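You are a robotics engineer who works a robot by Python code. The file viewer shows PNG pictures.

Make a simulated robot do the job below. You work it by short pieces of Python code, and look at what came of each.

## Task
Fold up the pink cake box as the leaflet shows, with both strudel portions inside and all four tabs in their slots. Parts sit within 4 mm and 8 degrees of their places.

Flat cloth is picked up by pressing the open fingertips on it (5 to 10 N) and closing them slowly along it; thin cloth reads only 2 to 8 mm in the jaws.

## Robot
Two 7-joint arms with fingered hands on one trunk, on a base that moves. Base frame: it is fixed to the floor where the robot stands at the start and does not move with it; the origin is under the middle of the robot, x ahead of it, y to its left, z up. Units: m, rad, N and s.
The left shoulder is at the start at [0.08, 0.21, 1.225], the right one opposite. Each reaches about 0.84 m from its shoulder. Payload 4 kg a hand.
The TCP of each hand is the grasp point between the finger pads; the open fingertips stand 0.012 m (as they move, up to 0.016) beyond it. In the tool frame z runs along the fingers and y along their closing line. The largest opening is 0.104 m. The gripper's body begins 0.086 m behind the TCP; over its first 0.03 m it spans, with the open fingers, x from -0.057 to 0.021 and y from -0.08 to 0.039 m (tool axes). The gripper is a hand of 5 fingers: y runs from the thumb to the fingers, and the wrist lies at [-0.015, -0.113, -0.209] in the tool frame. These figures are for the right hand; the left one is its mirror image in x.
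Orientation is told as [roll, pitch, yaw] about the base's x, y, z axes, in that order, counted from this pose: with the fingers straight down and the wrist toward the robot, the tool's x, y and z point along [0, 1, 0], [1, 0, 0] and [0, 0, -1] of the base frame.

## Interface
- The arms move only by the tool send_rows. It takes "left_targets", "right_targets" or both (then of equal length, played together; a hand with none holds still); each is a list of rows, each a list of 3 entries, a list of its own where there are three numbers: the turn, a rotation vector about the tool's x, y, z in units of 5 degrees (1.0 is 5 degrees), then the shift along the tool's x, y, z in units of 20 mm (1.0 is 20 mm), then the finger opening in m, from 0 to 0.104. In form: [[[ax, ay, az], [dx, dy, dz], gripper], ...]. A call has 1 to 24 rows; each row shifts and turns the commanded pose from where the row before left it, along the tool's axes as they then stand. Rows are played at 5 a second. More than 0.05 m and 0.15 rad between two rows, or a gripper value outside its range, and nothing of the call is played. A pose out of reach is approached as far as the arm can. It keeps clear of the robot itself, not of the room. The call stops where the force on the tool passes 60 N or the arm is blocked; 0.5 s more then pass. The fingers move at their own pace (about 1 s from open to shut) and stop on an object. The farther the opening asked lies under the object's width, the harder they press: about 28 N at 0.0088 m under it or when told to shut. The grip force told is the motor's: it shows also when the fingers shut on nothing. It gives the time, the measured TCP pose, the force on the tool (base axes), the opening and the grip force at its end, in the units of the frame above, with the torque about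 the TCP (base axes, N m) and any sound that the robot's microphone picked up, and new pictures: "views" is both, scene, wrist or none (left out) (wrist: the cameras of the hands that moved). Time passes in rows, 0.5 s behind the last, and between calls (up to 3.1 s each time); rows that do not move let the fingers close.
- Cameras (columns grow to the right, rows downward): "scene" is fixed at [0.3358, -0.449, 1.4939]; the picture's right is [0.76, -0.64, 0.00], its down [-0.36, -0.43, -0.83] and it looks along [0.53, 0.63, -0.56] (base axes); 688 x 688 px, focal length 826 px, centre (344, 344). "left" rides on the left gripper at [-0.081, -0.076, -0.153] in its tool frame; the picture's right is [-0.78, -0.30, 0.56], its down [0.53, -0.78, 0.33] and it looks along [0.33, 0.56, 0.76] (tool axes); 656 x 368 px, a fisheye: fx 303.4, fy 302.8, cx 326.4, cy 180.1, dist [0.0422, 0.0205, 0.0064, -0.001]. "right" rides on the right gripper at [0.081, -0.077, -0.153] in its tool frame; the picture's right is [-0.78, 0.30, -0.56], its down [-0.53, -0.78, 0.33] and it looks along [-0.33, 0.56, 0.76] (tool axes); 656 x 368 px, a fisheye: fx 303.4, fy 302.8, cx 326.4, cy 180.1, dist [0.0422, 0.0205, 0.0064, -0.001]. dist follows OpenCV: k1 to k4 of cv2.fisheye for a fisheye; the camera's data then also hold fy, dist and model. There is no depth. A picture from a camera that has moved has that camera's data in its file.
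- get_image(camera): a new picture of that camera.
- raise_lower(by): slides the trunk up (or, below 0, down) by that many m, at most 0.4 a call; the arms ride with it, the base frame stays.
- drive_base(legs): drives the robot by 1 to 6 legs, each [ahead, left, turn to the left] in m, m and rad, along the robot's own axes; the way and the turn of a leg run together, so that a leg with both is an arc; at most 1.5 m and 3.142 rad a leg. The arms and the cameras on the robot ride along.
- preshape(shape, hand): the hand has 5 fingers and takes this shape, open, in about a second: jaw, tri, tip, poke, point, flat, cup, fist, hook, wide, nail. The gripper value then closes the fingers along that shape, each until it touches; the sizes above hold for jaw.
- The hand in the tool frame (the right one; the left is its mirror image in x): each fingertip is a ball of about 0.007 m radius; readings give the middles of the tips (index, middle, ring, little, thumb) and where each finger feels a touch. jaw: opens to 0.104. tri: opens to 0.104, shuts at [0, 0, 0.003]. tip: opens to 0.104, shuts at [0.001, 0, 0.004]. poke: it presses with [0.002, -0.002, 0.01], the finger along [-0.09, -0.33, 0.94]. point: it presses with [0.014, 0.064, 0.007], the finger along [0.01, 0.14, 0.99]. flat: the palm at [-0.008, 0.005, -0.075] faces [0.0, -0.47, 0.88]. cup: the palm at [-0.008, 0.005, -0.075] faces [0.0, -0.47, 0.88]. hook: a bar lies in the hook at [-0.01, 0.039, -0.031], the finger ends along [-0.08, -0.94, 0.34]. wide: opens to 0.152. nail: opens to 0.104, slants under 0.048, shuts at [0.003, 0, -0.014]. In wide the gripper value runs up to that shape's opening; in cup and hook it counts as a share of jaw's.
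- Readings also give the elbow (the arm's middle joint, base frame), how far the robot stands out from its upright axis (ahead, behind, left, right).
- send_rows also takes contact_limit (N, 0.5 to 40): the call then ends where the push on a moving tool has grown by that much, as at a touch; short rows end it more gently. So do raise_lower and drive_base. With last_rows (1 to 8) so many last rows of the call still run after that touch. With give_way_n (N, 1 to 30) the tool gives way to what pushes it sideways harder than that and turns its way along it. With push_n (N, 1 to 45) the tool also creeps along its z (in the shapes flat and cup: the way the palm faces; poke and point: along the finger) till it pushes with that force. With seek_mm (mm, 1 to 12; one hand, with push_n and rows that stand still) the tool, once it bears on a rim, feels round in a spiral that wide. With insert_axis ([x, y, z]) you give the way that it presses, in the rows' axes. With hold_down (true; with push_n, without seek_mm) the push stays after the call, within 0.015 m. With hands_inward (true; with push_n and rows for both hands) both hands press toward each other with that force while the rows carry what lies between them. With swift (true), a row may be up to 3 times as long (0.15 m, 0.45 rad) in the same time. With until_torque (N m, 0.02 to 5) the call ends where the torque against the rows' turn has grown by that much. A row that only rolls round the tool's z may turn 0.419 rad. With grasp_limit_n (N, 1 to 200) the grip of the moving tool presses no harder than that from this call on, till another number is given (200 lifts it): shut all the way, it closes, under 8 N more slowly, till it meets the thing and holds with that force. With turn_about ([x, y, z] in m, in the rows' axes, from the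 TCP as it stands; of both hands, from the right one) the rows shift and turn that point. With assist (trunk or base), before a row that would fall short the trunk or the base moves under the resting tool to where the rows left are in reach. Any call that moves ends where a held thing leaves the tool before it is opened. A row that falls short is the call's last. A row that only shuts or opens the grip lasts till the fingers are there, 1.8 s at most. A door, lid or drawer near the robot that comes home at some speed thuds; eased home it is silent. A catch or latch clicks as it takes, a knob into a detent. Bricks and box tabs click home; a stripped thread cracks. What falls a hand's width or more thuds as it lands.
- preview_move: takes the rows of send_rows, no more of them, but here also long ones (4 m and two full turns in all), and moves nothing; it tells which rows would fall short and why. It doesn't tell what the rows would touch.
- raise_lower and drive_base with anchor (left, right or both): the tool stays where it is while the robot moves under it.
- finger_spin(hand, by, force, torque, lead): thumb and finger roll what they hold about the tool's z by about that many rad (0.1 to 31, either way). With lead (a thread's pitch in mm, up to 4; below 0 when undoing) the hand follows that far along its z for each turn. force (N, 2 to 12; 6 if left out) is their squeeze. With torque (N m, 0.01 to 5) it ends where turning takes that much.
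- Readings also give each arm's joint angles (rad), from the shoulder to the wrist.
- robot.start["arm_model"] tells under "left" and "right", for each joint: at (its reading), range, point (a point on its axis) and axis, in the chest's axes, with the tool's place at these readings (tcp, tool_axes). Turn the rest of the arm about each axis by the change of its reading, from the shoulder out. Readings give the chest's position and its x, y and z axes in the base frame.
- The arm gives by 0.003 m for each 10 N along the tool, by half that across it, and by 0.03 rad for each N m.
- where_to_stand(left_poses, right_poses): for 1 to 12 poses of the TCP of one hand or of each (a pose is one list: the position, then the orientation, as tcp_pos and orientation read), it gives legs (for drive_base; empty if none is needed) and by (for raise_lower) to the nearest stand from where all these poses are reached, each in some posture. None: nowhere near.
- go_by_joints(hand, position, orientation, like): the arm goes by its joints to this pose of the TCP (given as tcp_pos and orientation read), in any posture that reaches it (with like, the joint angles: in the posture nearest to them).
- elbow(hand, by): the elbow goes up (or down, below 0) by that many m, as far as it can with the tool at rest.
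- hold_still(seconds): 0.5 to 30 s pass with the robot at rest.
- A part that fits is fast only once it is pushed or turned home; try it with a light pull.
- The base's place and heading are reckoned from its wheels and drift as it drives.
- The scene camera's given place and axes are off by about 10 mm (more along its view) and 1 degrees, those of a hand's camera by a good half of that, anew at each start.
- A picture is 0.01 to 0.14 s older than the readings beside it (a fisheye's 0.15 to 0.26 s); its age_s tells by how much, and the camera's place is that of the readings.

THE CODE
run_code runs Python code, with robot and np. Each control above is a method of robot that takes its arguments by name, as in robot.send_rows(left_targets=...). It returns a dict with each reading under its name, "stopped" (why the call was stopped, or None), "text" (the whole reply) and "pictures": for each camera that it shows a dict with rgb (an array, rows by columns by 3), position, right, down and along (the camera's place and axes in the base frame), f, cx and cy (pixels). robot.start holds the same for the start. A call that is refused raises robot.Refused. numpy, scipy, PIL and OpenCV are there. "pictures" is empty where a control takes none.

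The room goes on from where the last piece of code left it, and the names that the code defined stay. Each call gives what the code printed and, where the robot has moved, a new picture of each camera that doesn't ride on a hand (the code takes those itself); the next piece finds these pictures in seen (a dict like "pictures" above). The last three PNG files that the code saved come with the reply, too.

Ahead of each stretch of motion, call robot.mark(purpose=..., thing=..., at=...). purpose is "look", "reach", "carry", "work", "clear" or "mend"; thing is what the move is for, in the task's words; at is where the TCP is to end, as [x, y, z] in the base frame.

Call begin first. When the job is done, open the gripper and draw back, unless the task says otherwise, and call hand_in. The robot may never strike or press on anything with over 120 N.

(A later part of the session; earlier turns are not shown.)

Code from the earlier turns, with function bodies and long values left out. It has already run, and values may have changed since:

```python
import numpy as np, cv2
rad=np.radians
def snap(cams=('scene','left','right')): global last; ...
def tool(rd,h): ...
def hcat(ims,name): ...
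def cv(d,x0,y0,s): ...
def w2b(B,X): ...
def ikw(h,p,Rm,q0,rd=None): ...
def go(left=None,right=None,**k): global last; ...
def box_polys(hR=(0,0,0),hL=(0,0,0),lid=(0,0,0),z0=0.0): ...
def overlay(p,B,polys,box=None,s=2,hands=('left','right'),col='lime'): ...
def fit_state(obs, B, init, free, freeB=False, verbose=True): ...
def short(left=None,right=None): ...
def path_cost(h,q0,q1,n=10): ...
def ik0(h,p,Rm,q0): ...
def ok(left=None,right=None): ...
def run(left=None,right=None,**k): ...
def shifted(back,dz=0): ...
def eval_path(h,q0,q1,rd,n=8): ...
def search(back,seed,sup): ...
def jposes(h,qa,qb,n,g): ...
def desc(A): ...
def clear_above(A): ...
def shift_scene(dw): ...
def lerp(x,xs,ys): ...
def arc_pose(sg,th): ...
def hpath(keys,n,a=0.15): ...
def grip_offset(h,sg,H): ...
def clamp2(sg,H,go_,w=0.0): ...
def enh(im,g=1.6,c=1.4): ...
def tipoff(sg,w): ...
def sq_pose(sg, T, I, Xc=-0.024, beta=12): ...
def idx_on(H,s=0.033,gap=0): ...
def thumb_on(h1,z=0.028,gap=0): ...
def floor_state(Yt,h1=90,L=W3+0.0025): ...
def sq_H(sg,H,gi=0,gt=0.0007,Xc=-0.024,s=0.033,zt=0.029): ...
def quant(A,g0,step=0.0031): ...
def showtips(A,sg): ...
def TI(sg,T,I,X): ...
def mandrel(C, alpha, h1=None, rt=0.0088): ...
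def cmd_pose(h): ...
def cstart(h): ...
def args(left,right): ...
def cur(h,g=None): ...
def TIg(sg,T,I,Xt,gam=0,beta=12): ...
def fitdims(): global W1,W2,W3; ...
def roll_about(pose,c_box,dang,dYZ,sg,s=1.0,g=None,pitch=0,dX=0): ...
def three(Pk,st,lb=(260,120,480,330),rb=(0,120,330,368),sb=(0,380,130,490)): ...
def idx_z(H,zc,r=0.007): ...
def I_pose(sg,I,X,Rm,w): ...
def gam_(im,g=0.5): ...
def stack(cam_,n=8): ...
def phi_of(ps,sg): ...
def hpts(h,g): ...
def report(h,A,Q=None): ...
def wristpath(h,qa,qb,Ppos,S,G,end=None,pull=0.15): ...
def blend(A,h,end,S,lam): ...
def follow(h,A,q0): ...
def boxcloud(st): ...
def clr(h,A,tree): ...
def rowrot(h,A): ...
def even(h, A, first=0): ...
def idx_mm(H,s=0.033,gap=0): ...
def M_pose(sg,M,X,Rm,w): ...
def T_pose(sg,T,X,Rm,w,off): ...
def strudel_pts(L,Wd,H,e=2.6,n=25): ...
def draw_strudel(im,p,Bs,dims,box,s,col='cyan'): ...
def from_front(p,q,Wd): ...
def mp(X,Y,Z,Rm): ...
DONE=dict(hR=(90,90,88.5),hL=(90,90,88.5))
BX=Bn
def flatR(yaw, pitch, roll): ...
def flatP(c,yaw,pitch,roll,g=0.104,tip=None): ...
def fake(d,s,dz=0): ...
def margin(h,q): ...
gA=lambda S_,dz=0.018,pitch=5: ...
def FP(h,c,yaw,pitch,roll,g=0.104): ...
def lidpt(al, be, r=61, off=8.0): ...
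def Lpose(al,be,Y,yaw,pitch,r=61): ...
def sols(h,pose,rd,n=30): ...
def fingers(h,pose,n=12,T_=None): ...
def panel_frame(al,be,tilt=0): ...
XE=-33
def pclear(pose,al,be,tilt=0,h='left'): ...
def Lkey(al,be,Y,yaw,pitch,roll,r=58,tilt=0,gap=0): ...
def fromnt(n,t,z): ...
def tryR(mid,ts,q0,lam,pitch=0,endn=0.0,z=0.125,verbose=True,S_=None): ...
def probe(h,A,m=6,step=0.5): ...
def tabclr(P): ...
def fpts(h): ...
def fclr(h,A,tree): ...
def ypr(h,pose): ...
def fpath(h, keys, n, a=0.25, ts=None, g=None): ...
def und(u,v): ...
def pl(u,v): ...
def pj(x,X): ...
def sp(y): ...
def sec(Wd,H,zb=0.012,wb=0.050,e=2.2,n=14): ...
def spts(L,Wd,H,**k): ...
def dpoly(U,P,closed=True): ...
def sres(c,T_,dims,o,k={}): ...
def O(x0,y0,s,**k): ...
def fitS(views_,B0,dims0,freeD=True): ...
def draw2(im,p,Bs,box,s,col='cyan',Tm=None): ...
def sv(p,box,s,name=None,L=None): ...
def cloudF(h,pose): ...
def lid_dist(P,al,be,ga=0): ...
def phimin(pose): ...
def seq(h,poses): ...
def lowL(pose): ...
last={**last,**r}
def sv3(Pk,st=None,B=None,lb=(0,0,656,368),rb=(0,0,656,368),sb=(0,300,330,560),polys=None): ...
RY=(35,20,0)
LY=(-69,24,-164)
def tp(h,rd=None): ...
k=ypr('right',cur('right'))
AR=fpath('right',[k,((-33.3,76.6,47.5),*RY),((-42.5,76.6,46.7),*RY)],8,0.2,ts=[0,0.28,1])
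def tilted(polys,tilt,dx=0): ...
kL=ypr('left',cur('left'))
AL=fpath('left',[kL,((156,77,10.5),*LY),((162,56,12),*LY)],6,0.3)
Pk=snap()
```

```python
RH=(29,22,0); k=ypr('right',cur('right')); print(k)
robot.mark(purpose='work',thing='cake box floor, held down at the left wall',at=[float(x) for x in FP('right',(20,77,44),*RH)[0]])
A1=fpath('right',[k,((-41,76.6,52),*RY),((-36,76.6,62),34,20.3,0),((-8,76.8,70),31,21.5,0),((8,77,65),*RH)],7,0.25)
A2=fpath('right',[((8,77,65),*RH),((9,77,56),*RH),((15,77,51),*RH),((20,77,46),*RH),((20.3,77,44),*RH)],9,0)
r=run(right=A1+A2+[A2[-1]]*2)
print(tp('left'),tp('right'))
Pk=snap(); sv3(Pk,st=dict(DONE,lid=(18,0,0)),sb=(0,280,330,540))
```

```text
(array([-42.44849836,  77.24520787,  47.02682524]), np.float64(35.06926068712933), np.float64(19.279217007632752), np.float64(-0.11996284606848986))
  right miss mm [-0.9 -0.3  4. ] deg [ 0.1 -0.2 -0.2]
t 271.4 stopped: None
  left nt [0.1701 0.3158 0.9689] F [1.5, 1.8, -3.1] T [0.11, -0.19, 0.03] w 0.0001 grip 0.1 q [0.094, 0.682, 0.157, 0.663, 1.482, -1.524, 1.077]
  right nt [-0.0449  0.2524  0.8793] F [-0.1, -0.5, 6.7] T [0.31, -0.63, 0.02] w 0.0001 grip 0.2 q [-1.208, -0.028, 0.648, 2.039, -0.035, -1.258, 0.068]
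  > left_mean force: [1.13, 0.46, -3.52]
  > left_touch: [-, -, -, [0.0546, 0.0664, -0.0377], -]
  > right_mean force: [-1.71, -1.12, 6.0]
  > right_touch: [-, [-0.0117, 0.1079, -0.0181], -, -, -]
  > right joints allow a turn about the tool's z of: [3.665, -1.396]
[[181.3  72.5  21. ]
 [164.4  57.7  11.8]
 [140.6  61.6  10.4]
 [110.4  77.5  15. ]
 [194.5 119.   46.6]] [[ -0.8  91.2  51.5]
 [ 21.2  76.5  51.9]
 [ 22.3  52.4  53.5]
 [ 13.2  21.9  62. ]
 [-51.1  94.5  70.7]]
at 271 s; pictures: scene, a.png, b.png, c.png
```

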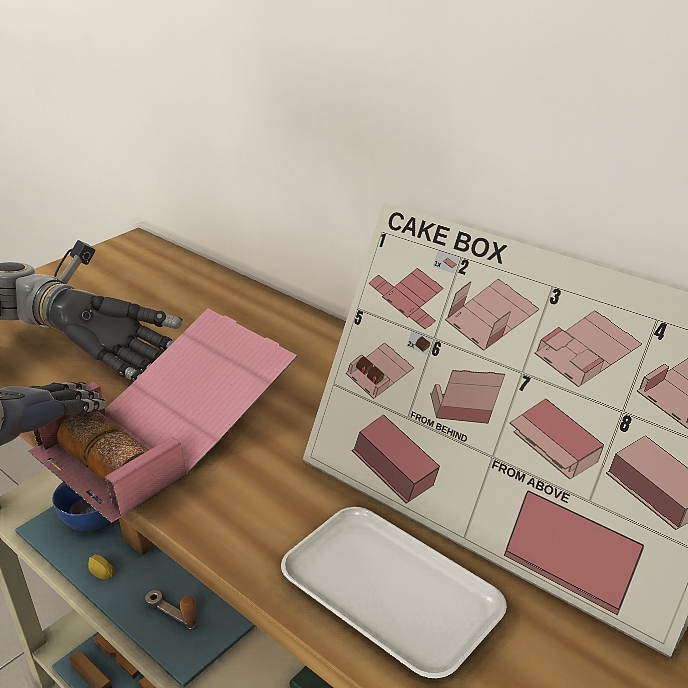

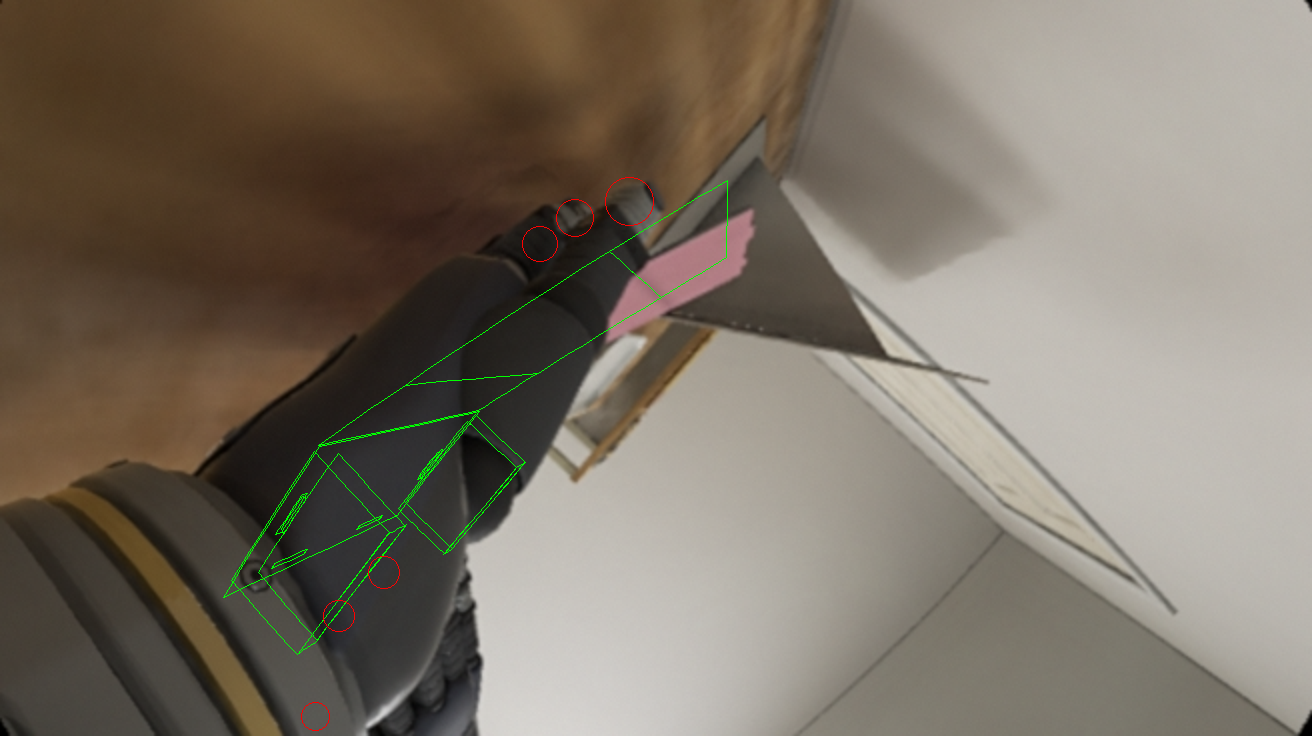

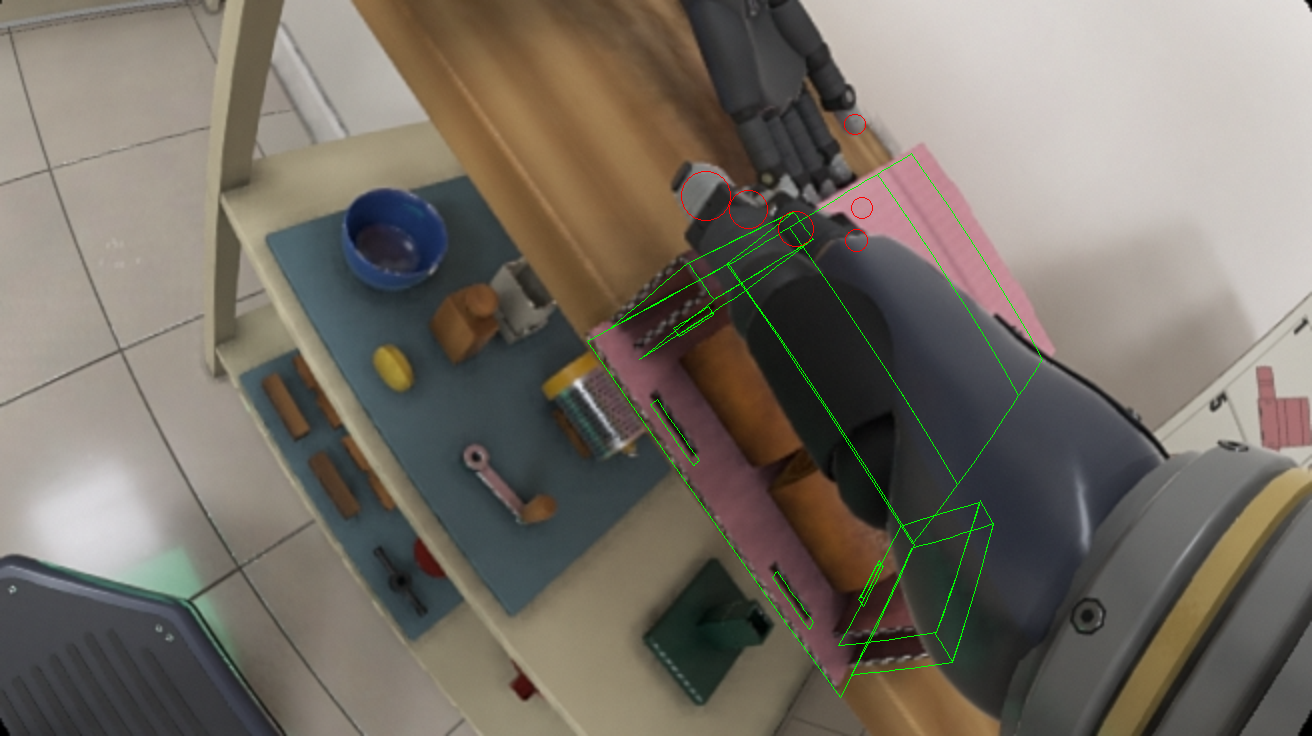

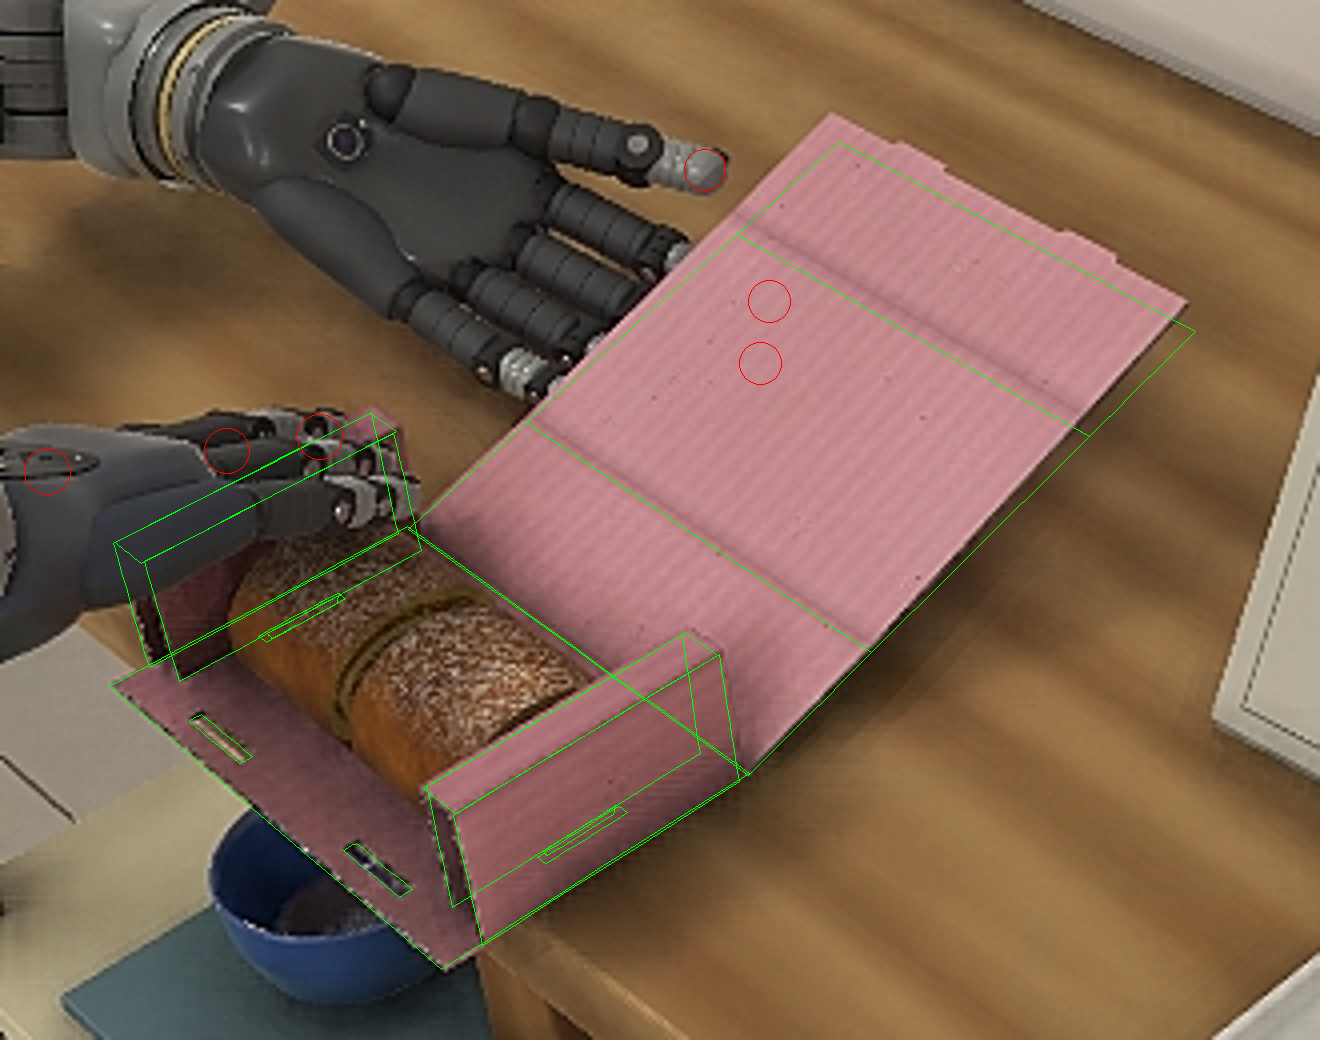

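```python
from scipy.optimize import brentq
def Lk(al,be,Y,yaw,pitch,r,bias=0.0,gap=0):
    def f(roll):
        d=Lkey(al,be,Y,yaw,pitch,roll,r=r,gap=gap)[2]; return min(d[0]+2,d[1])-min(d[2],d[3]-2)+bias
    r0=-180+al+be; rs=np.arange(r0-30,r0+31,2.0); v=np.array([f(x) for x in rs]); roll=rs[np.abs(v).argmin()]
    P_,c,d=Lkey(al,be,Y,yaw,pitch,roll,r=r,gap=gap); return (c,yaw,pitch,roll),d
KS=[(30,0,56,-70,22,66),(45,0,56,-72,18,65),(60,0,56,-75,14,64),(75,0,56,-78,10,63),(90,0,56,-81,7,62),(90,15,56,-82,7,61),(90,30,56,-81,9,60),(90,45,55,-80,12,59),(90,60,54,-78,15,58),(90,75,53,-76,17,58),(90,90,52,-75,18,58)]
q=np.array(last['left_joint angles']); LK=[]
print(ypr('left',cur('left')))
for a in KS:
    k,d=Lk(*a); LK.append(k); P_=FP('left',*k); q,e,pts=ikw('left',P_[0],P_[1],q)
    print(a[:2],k[0].round(),k[1:],d.round(1),'e',round(e,3),'m',round(margin('left',q),2),q.round(2),'tab',lowL(P_)[1].round()[:3])
```

```text
(array([162.01740882,  55.96458848,  12.21995695]), np.float64(-68.9076034822626), np.float64(24.036353607141425), np.float64(-163.60528182079753))
(30, 0) [158.  56.  36.] (-70, 22, np.float64(-142.0)) [ 0.   2.3  3.   3.  17.7] e 0.0 m 0.42 [ 0.24  0.79 -0.26  0.56  1.72 -1.58  0.73] tab [ 48.  55. 114.]
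(45, 0) [142.  56.  64.] (-72, 18, np.float64(-129.0)) [ 0.   2.3  3.1  3.3 15. ] e 0.0 m 0.39 [ 0.36  0.85 -0.61  0.59  1.99 -1.62  0.53] tab [ 66.  74. 148.]
(60, 0) [118.  56.  88.] (-75, 14, np.float64(-118.0)) [ 0.   1.3  1.3  3.2 14.1] e 0.0 m 0.37 [ 0.48  0.9  -0.94  0.66  2.24 -1.63  0.33] tab [ 80.  88. 173.]
(75, 0) [ 89.  56. 104.] (-78, 10, np.float64(-103.0)) [-0.   1.6  1.7  5.8 13.7] e 0.0 m 0.34 [ 0.55  0.93 -1.1   0.74  2.31 -1.66  0.07] tab [ 92.  98. 191.]
(90, 0) [ 58.  56. 110.] (-81, 7, np.float64(-88.0)) [ 0.   1.7  1.9  7.2 14.4] e 0.0 m 0.35 [ 0.63  0.94 -1.22  0.85  2.31 -1.66 -0.17] tab [102. 103. 198.]
(90, 15) [ 40.  56. 110.] (-82, 7, np.float64(-73.0)) [ 0.   1.6  1.8  8.6 13.1] e 0.0 m 0.39 [ 0.7   0.93 -1.24  0.98  2.19 -1.62 -0.35] tab [119. 113. 204.]
(90, 30) [ 24.  56. 105.] (-81, 9, np.float64(-58.0)) [ 0.   1.7  1.8 10.9 10.3] e 0.0 m 0.43 [ 0.78  0.85 -1.18  1.17  1.97 -1.57 -0.45] tab [140. 125. 205.]
(90, 45) [10. 55. 95.] (-80, 12, np.float64(-45.0)) [ 0.   0.   0.2 11.7  8.9] e 0.0 m 0.53 [ 0.88  0.85 -1.27  1.34  1.86 -1.48 -0.54] tab [158. 135. 200.]
(90, 60) [-0. 54. 84.] (-78, 15, np.float64(-34.0)) [ 2.7  0.2 -0.  12.4 14. ] e 0.0 m 0.62 [ 0.96  0.83 -1.35  1.48  1.73 -1.39 -0.59] tab [169. 140. 190.]
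(90, 75) [-8. 53. 71.] (-76, 17, np.float64(-21.0)) [ 4.3 -0.   0.2 12.5 19.9] e 0.0 m 0.7 [ 1.04  0.79 -1.41  1.61  1.57 -1.3  -0.68] tab [173. 138. 170.]
(90, 90) [-12.  52.  56.] (-75, 18, np.float64(-10.0)) [ 7.   0.3 -0.  11.  28.1] e 0.0 m 0.75 [ 1.09  0.73 -1.44  1.67  1.42 -1.26 -0.79] tab [167. 130. 144.]
at 271 s; pictures: scene
```

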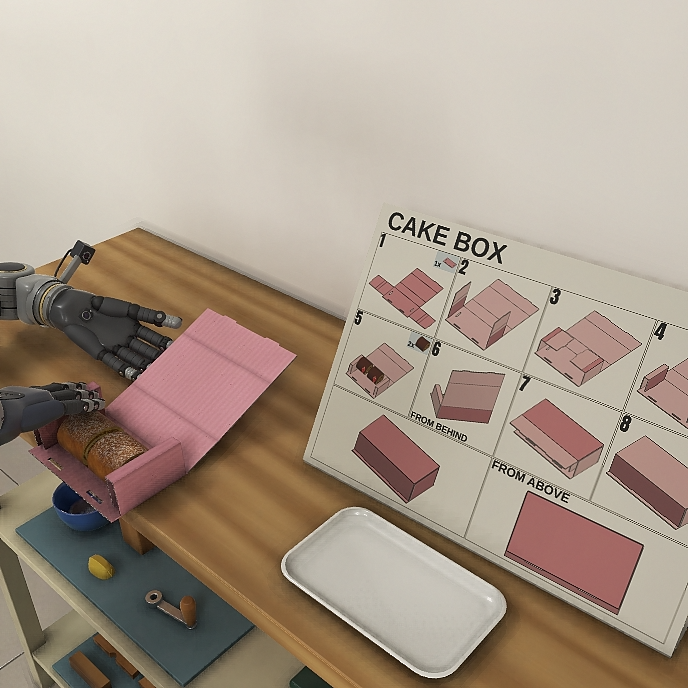

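```python
RH=(29,22,5); kR=ypr('right',cur('right')); print(kR)
kR1=((19.8,76.6,38.5),*RH)
AR=fpath('right',[kR,kR1],3,0); AR=AR+[AR[-1]]*15
kL=ypr('left',cur('left'))
AL=fpath('left',[kL]+LK[:5],16,0.25,ts=[0,0.9,1.9,2.9,3.9,4.9]); AL=[AL[0]]*0+[cur('left')]+AL+[AL[-1]]
robot.mark(purpose='work',thing='back wall of the cake box',at=[float(x) for x in AL[-1][0]])
r=run(AL,AR)
print(tp('left'),tp('right'))
Pk=snap(); sv3(Pk,st=dict(DONE,lid=(90,0,0)),sb=(0,220,260,540))
```

```text
(array([20.46733499, 76.56009946, 43.0361766 ]), np.float64(28.7375583192245), np.float64(21.7429775968712), np.float64(-0.06130469747704155))
  left miss mm [0.3 1.  1.4] deg [-0.5  0.3  0.2]
  right miss mm [0.7 2.4 9.3] deg [ 0.6 -1.3  0.1]
t 276.2 stopped: None
  left nt [0.0116 0.3449 0.9913] F [0.6, -0.1, 0.0] T [-0.01, -0.03, 0.1] w 0.096 grip 0.1 q [0.274, 0.703, -0.185, 0.873, 1.56, -1.984, -0.033]
  right nt [-0.0459  0.2598  0.8802] F [1.8, 1.7, 11.9] T [0.49, -1.01, 0.03] w 0.0001 grip 0.0 q [-1.194, -0.045, 0.653, 2.04, 0.028, -1.223, 0.115]
  > left_touch: [[-0.0122, 0.093, -0.0199], -, [0.0315, 0.0934, -0.0183], -, -]
  > right_touch: [-, [-0.0115, 0.1062, -0.0143], -, -, -]
  > left joints allow a turn about the tool's z of: [0.524, -1.745]
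  > right joints allow a turn about the tool's z of: [3.665, -1.571]
[[ 57.4  65.9 135.7]
 [ 58.6  57.1 111.7]
 [ 58.6  70.   91.1]
 [ 54.   97.7  71.9]
 [ 50.9 106.6 169.6]] [[  0.3  93.9  54.9]
 [ 20.8  78.   51.7]
 [ 22.4  54.5  53.5]
 [ 12.6  23.7  59.7]
 [-49.5  96.9  75.4]]
at 276 s; pictures: scene, a.png, b.png, c.png
```

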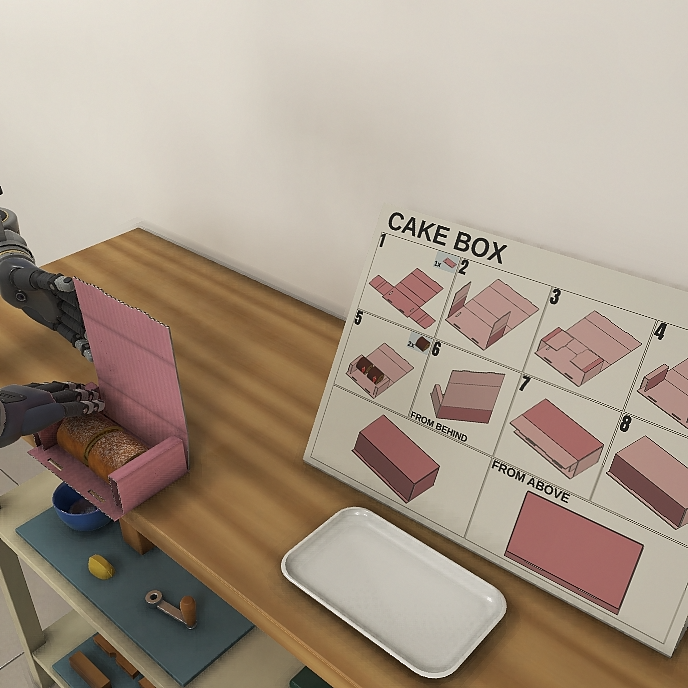

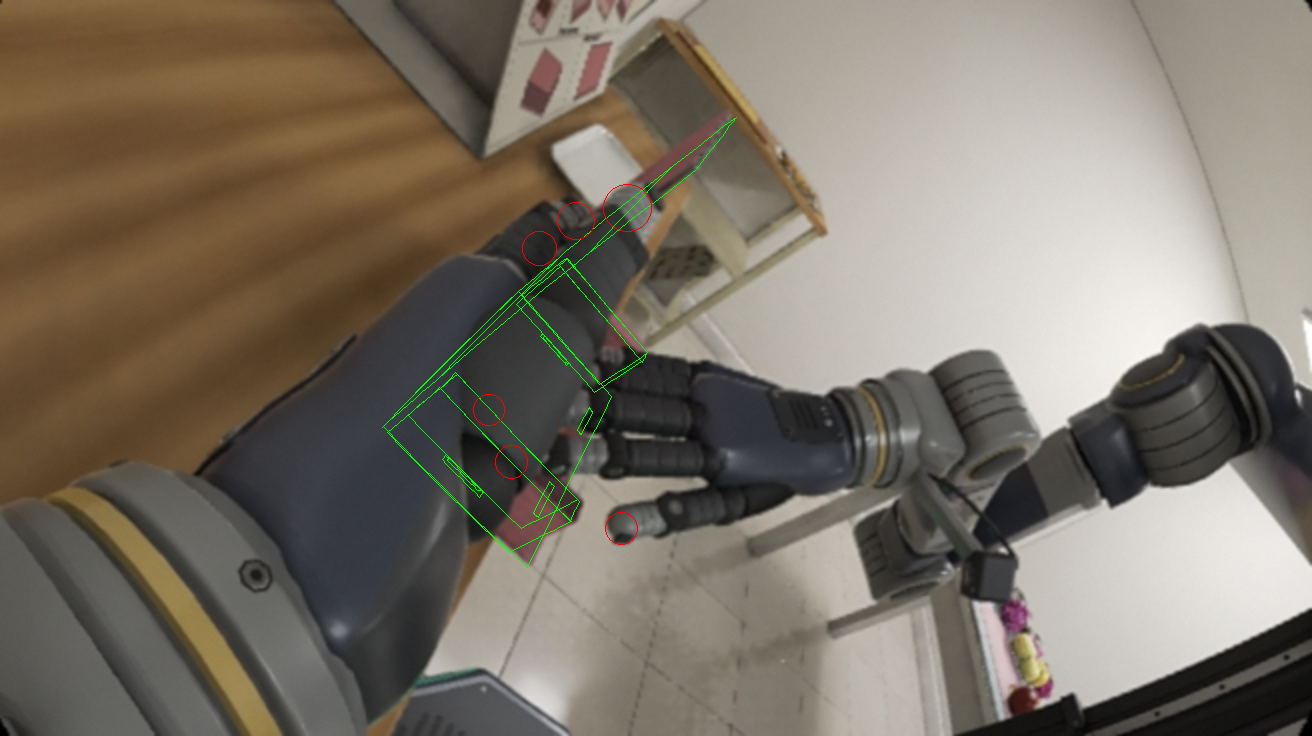

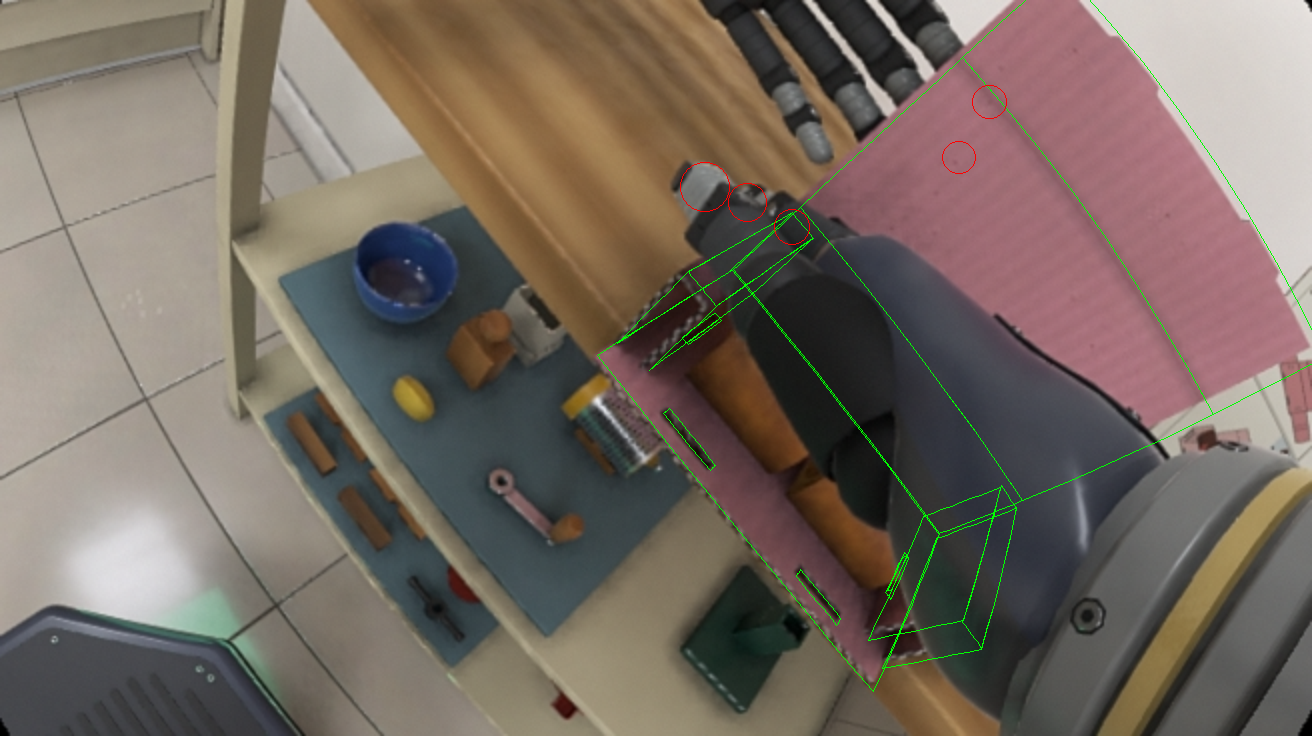

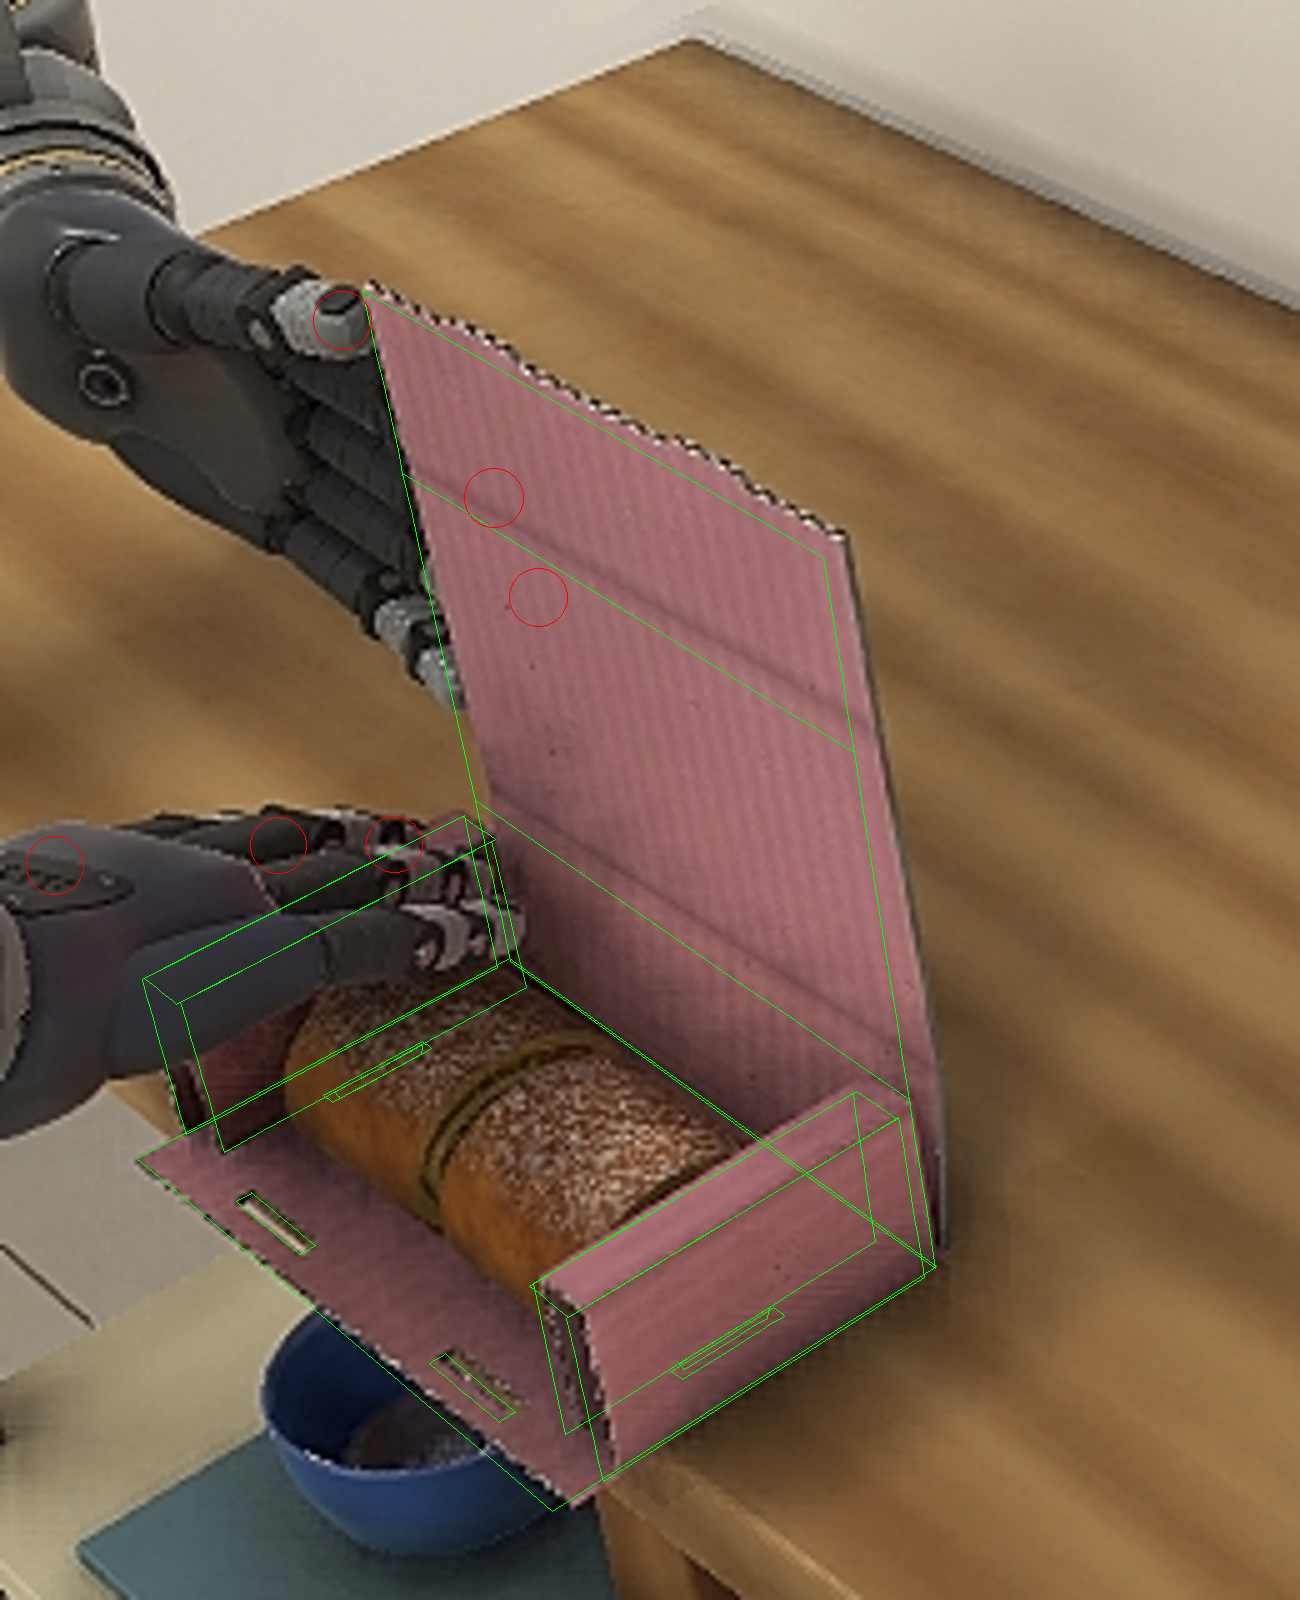

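```python
os_=cv(dict(lipL=(136,1159),lipR=(571,1506),fL=(277,1222),fR=(487,1380),l3L=(368,288),l3R=(845,538),l2R=(875,737),l2L=(408,468),l1R=(940,1075),l1L=(493,793),l0R=(945,1245)),0,220,5)
or_=cv(dict(lipL=(598,355),fL=(688,438),fR=(822,592),l2L=(965,58),l2R=(1205,400),l3R=(1305,352)),0,0,2)
st,B2=fit_state([(Pk['scene'],os_),(Pk['right'],or_)],BX,dict(DONE,lid=(85,5,0)),['lid'],freeB=True)
print(w2b(BX,B2[:3])*1000,np.degrees(B2[3]-BX[3]))
PS=stack('right',5)
hcat([overlay(PS,B2,box_polys(**st),(280,100,400,220),7),overlay(Pk['scene'],B2,box_polys(**st),(0,370,200,530),5)],'a.png')
```

```text
{'lid': [82.7, 9.0, -1.0]} sd [0.9 1.2 1.2] rms 1.31 B [0.0329 0.2168 0.8614] 0.96
[2.00789123 0.82407612 0.        ] 1.6344934783749152
at 276 s; pictures: a.png
```

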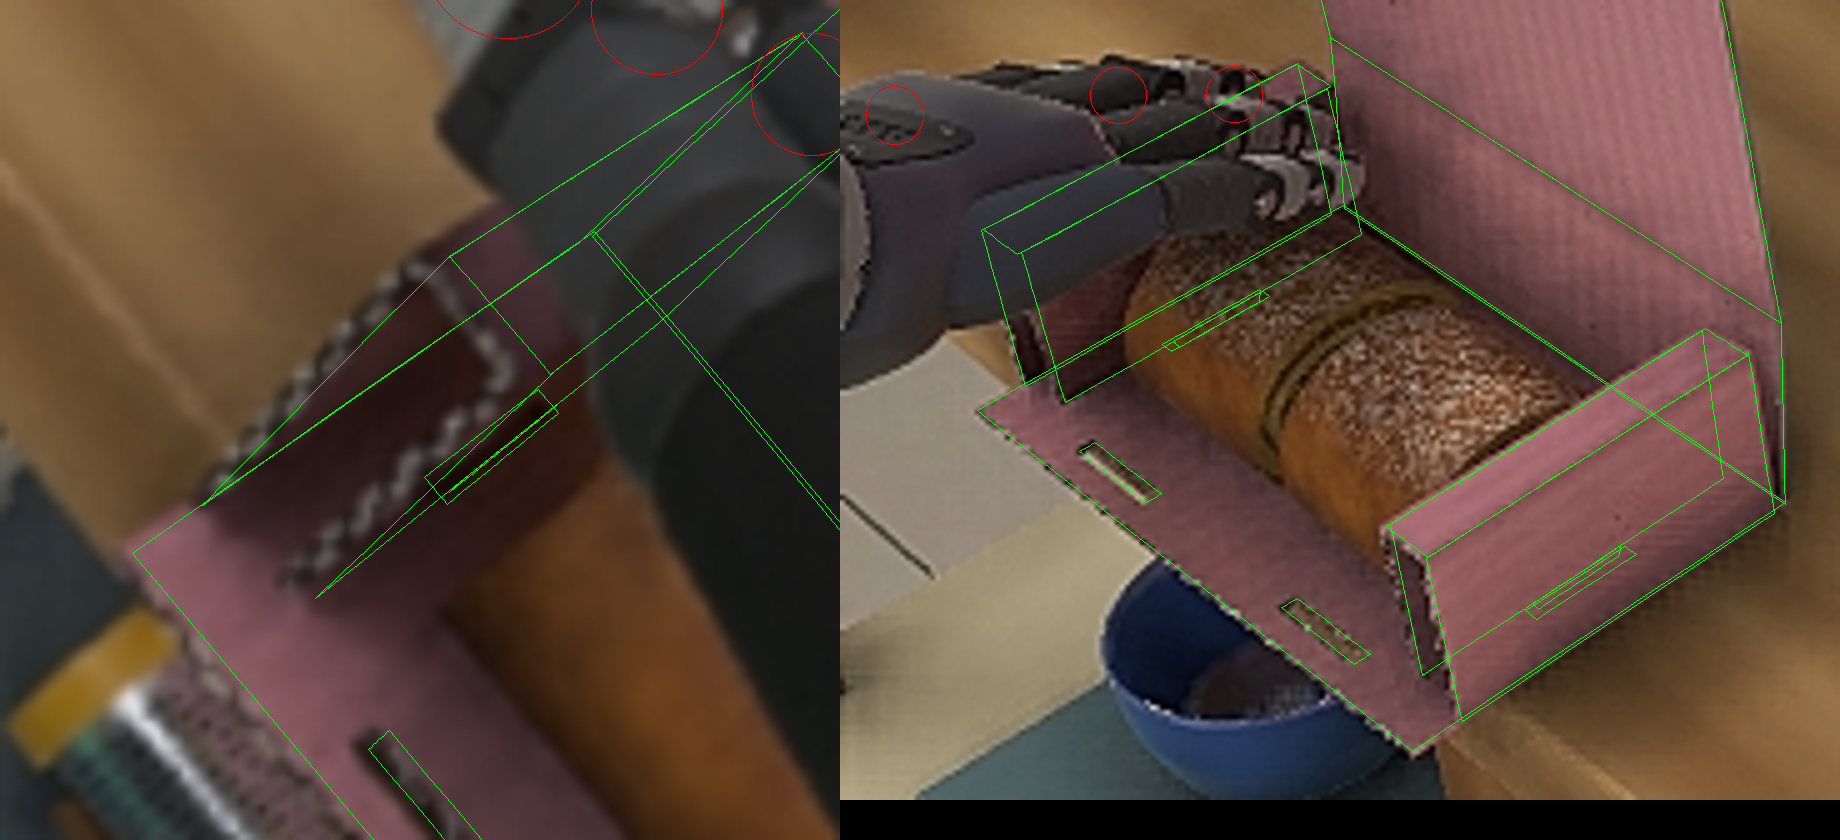

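```python
BX=B2; XE=-35
print('phimin',phimin(tool(last,'right')))
KS2=[(88,15,56,-79,8,63),(89,30,56,-79,10,63),(90,42,55,-78,12,63)]
LK2=[]
for a in KS2:
    k,d=Lk(*a); LK2.append(k); print(a[:2],k,d.round(1))
kL=ypr('left',cur('left')); print(kL)
AL=fpath('left',[kL]+LK2,10,0.3,ts=[0,13,29,42]); print(short(left=AL+[AL[-1]]*2))
```

```text
phimin (36, 23)
(88, 15) (array([ 45.10934021,  56.        , 112.2768823 ]), -79, 8, np.float64(-75.0)) [ 0.   1.6  1.8  8.9 11.2]
(89, 30) (array([ 24.6713395 ,  56.        , 107.97714645]), -79, 10, np.float64(-59.0)) [ 0.   1.4  1.3 11.4  8.1]
(90, 42) (array([  9.8776509 ,  55.        , 100.50015274]), -78, 12, np.float64(-48.0)) [ 0.1  0.4  0.  11.9  6.9]
(array([ 57.77831916,  54.18312737, 110.94956811]), np.float64(-82.44074890228895), np.float64(6.622999783572452), np.float64(-88.42562566446226))
(['every row is in reach'], {'left_targets': (np.float64(0.0088), np.float64(0.096))})
at 276 s; pictures: scene
```

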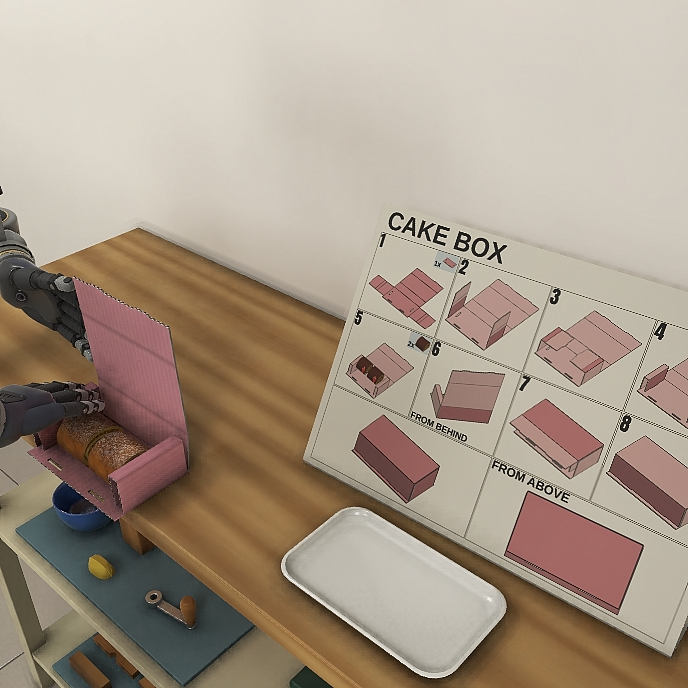

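```python
LK2[-1]=Lk(90,44,55,-78,12,62)[0]
AL=fpath('left',[kL]+LK2,10,0.3,ts=[0,13,29,44])
robot.mark(purpose='work',thing='lid of the cake box',at=[float(x) for x in AL[-1][0]])
r=run(left=AL+[AL[-1]]*2)
print(tp('left'),tp('right'))
Pk=snap(); sv3(Pk,st=dict(DONE,lid=(90,44,0)),sb=(0,260,240,540))
```

```text
left miss mm [0.3 0.7 1. ] deg [-0.3  0.   0. ]
t 278.9 stopped: None
  left nt [-0.0331  0.349   0.9404] F [1.1, 0.1, 1.1] T [-0.11, -0.03, 0.12] w 0.096 grip 0.1 q [0.445, 0.475, -0.361, 1.431, 1.309, -1.871, -0.456]
  right nt [-0.0459  0.2598  0.8802] F [0.6, 1.1, 12.7] T [0.46, -1.06, 0.02] w 0.0001 grip 0.1 q [-1.194, -0.044, 0.653, 2.039, 0.028, -1.223, 0.113]
  > left_mean force: [1.21, 0.8, 1.17]
  > left_touch: [[-0.0118, 0.0926, -0.0196], -, -, -, -]
  > right_mean force: [1.84, 1.34, 11.59]
  > right_touch: [-, [-0.0111, 0.1057, -0.0152], -, -, -]
  > left joints allow a turn about the tool's z of: [1.222, -3.491]
[[ -7.4  60.3 118.8]
 [  9.1  55.8  99.8]
 [ 21.5  71.2  87.2]
 [ 31.  103.   76.3]
 [-34.6  95.  148.9]] [[  0.9  93.   54.9]
 [ 21.   76.6  51.7]
 [ 21.9  53.1  53.5]
 [ 11.2  22.6  59.7]
 [-48.8  97.5  75.4]]
at 279 s; pictures: scene, a.png, b.png, c.png
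```

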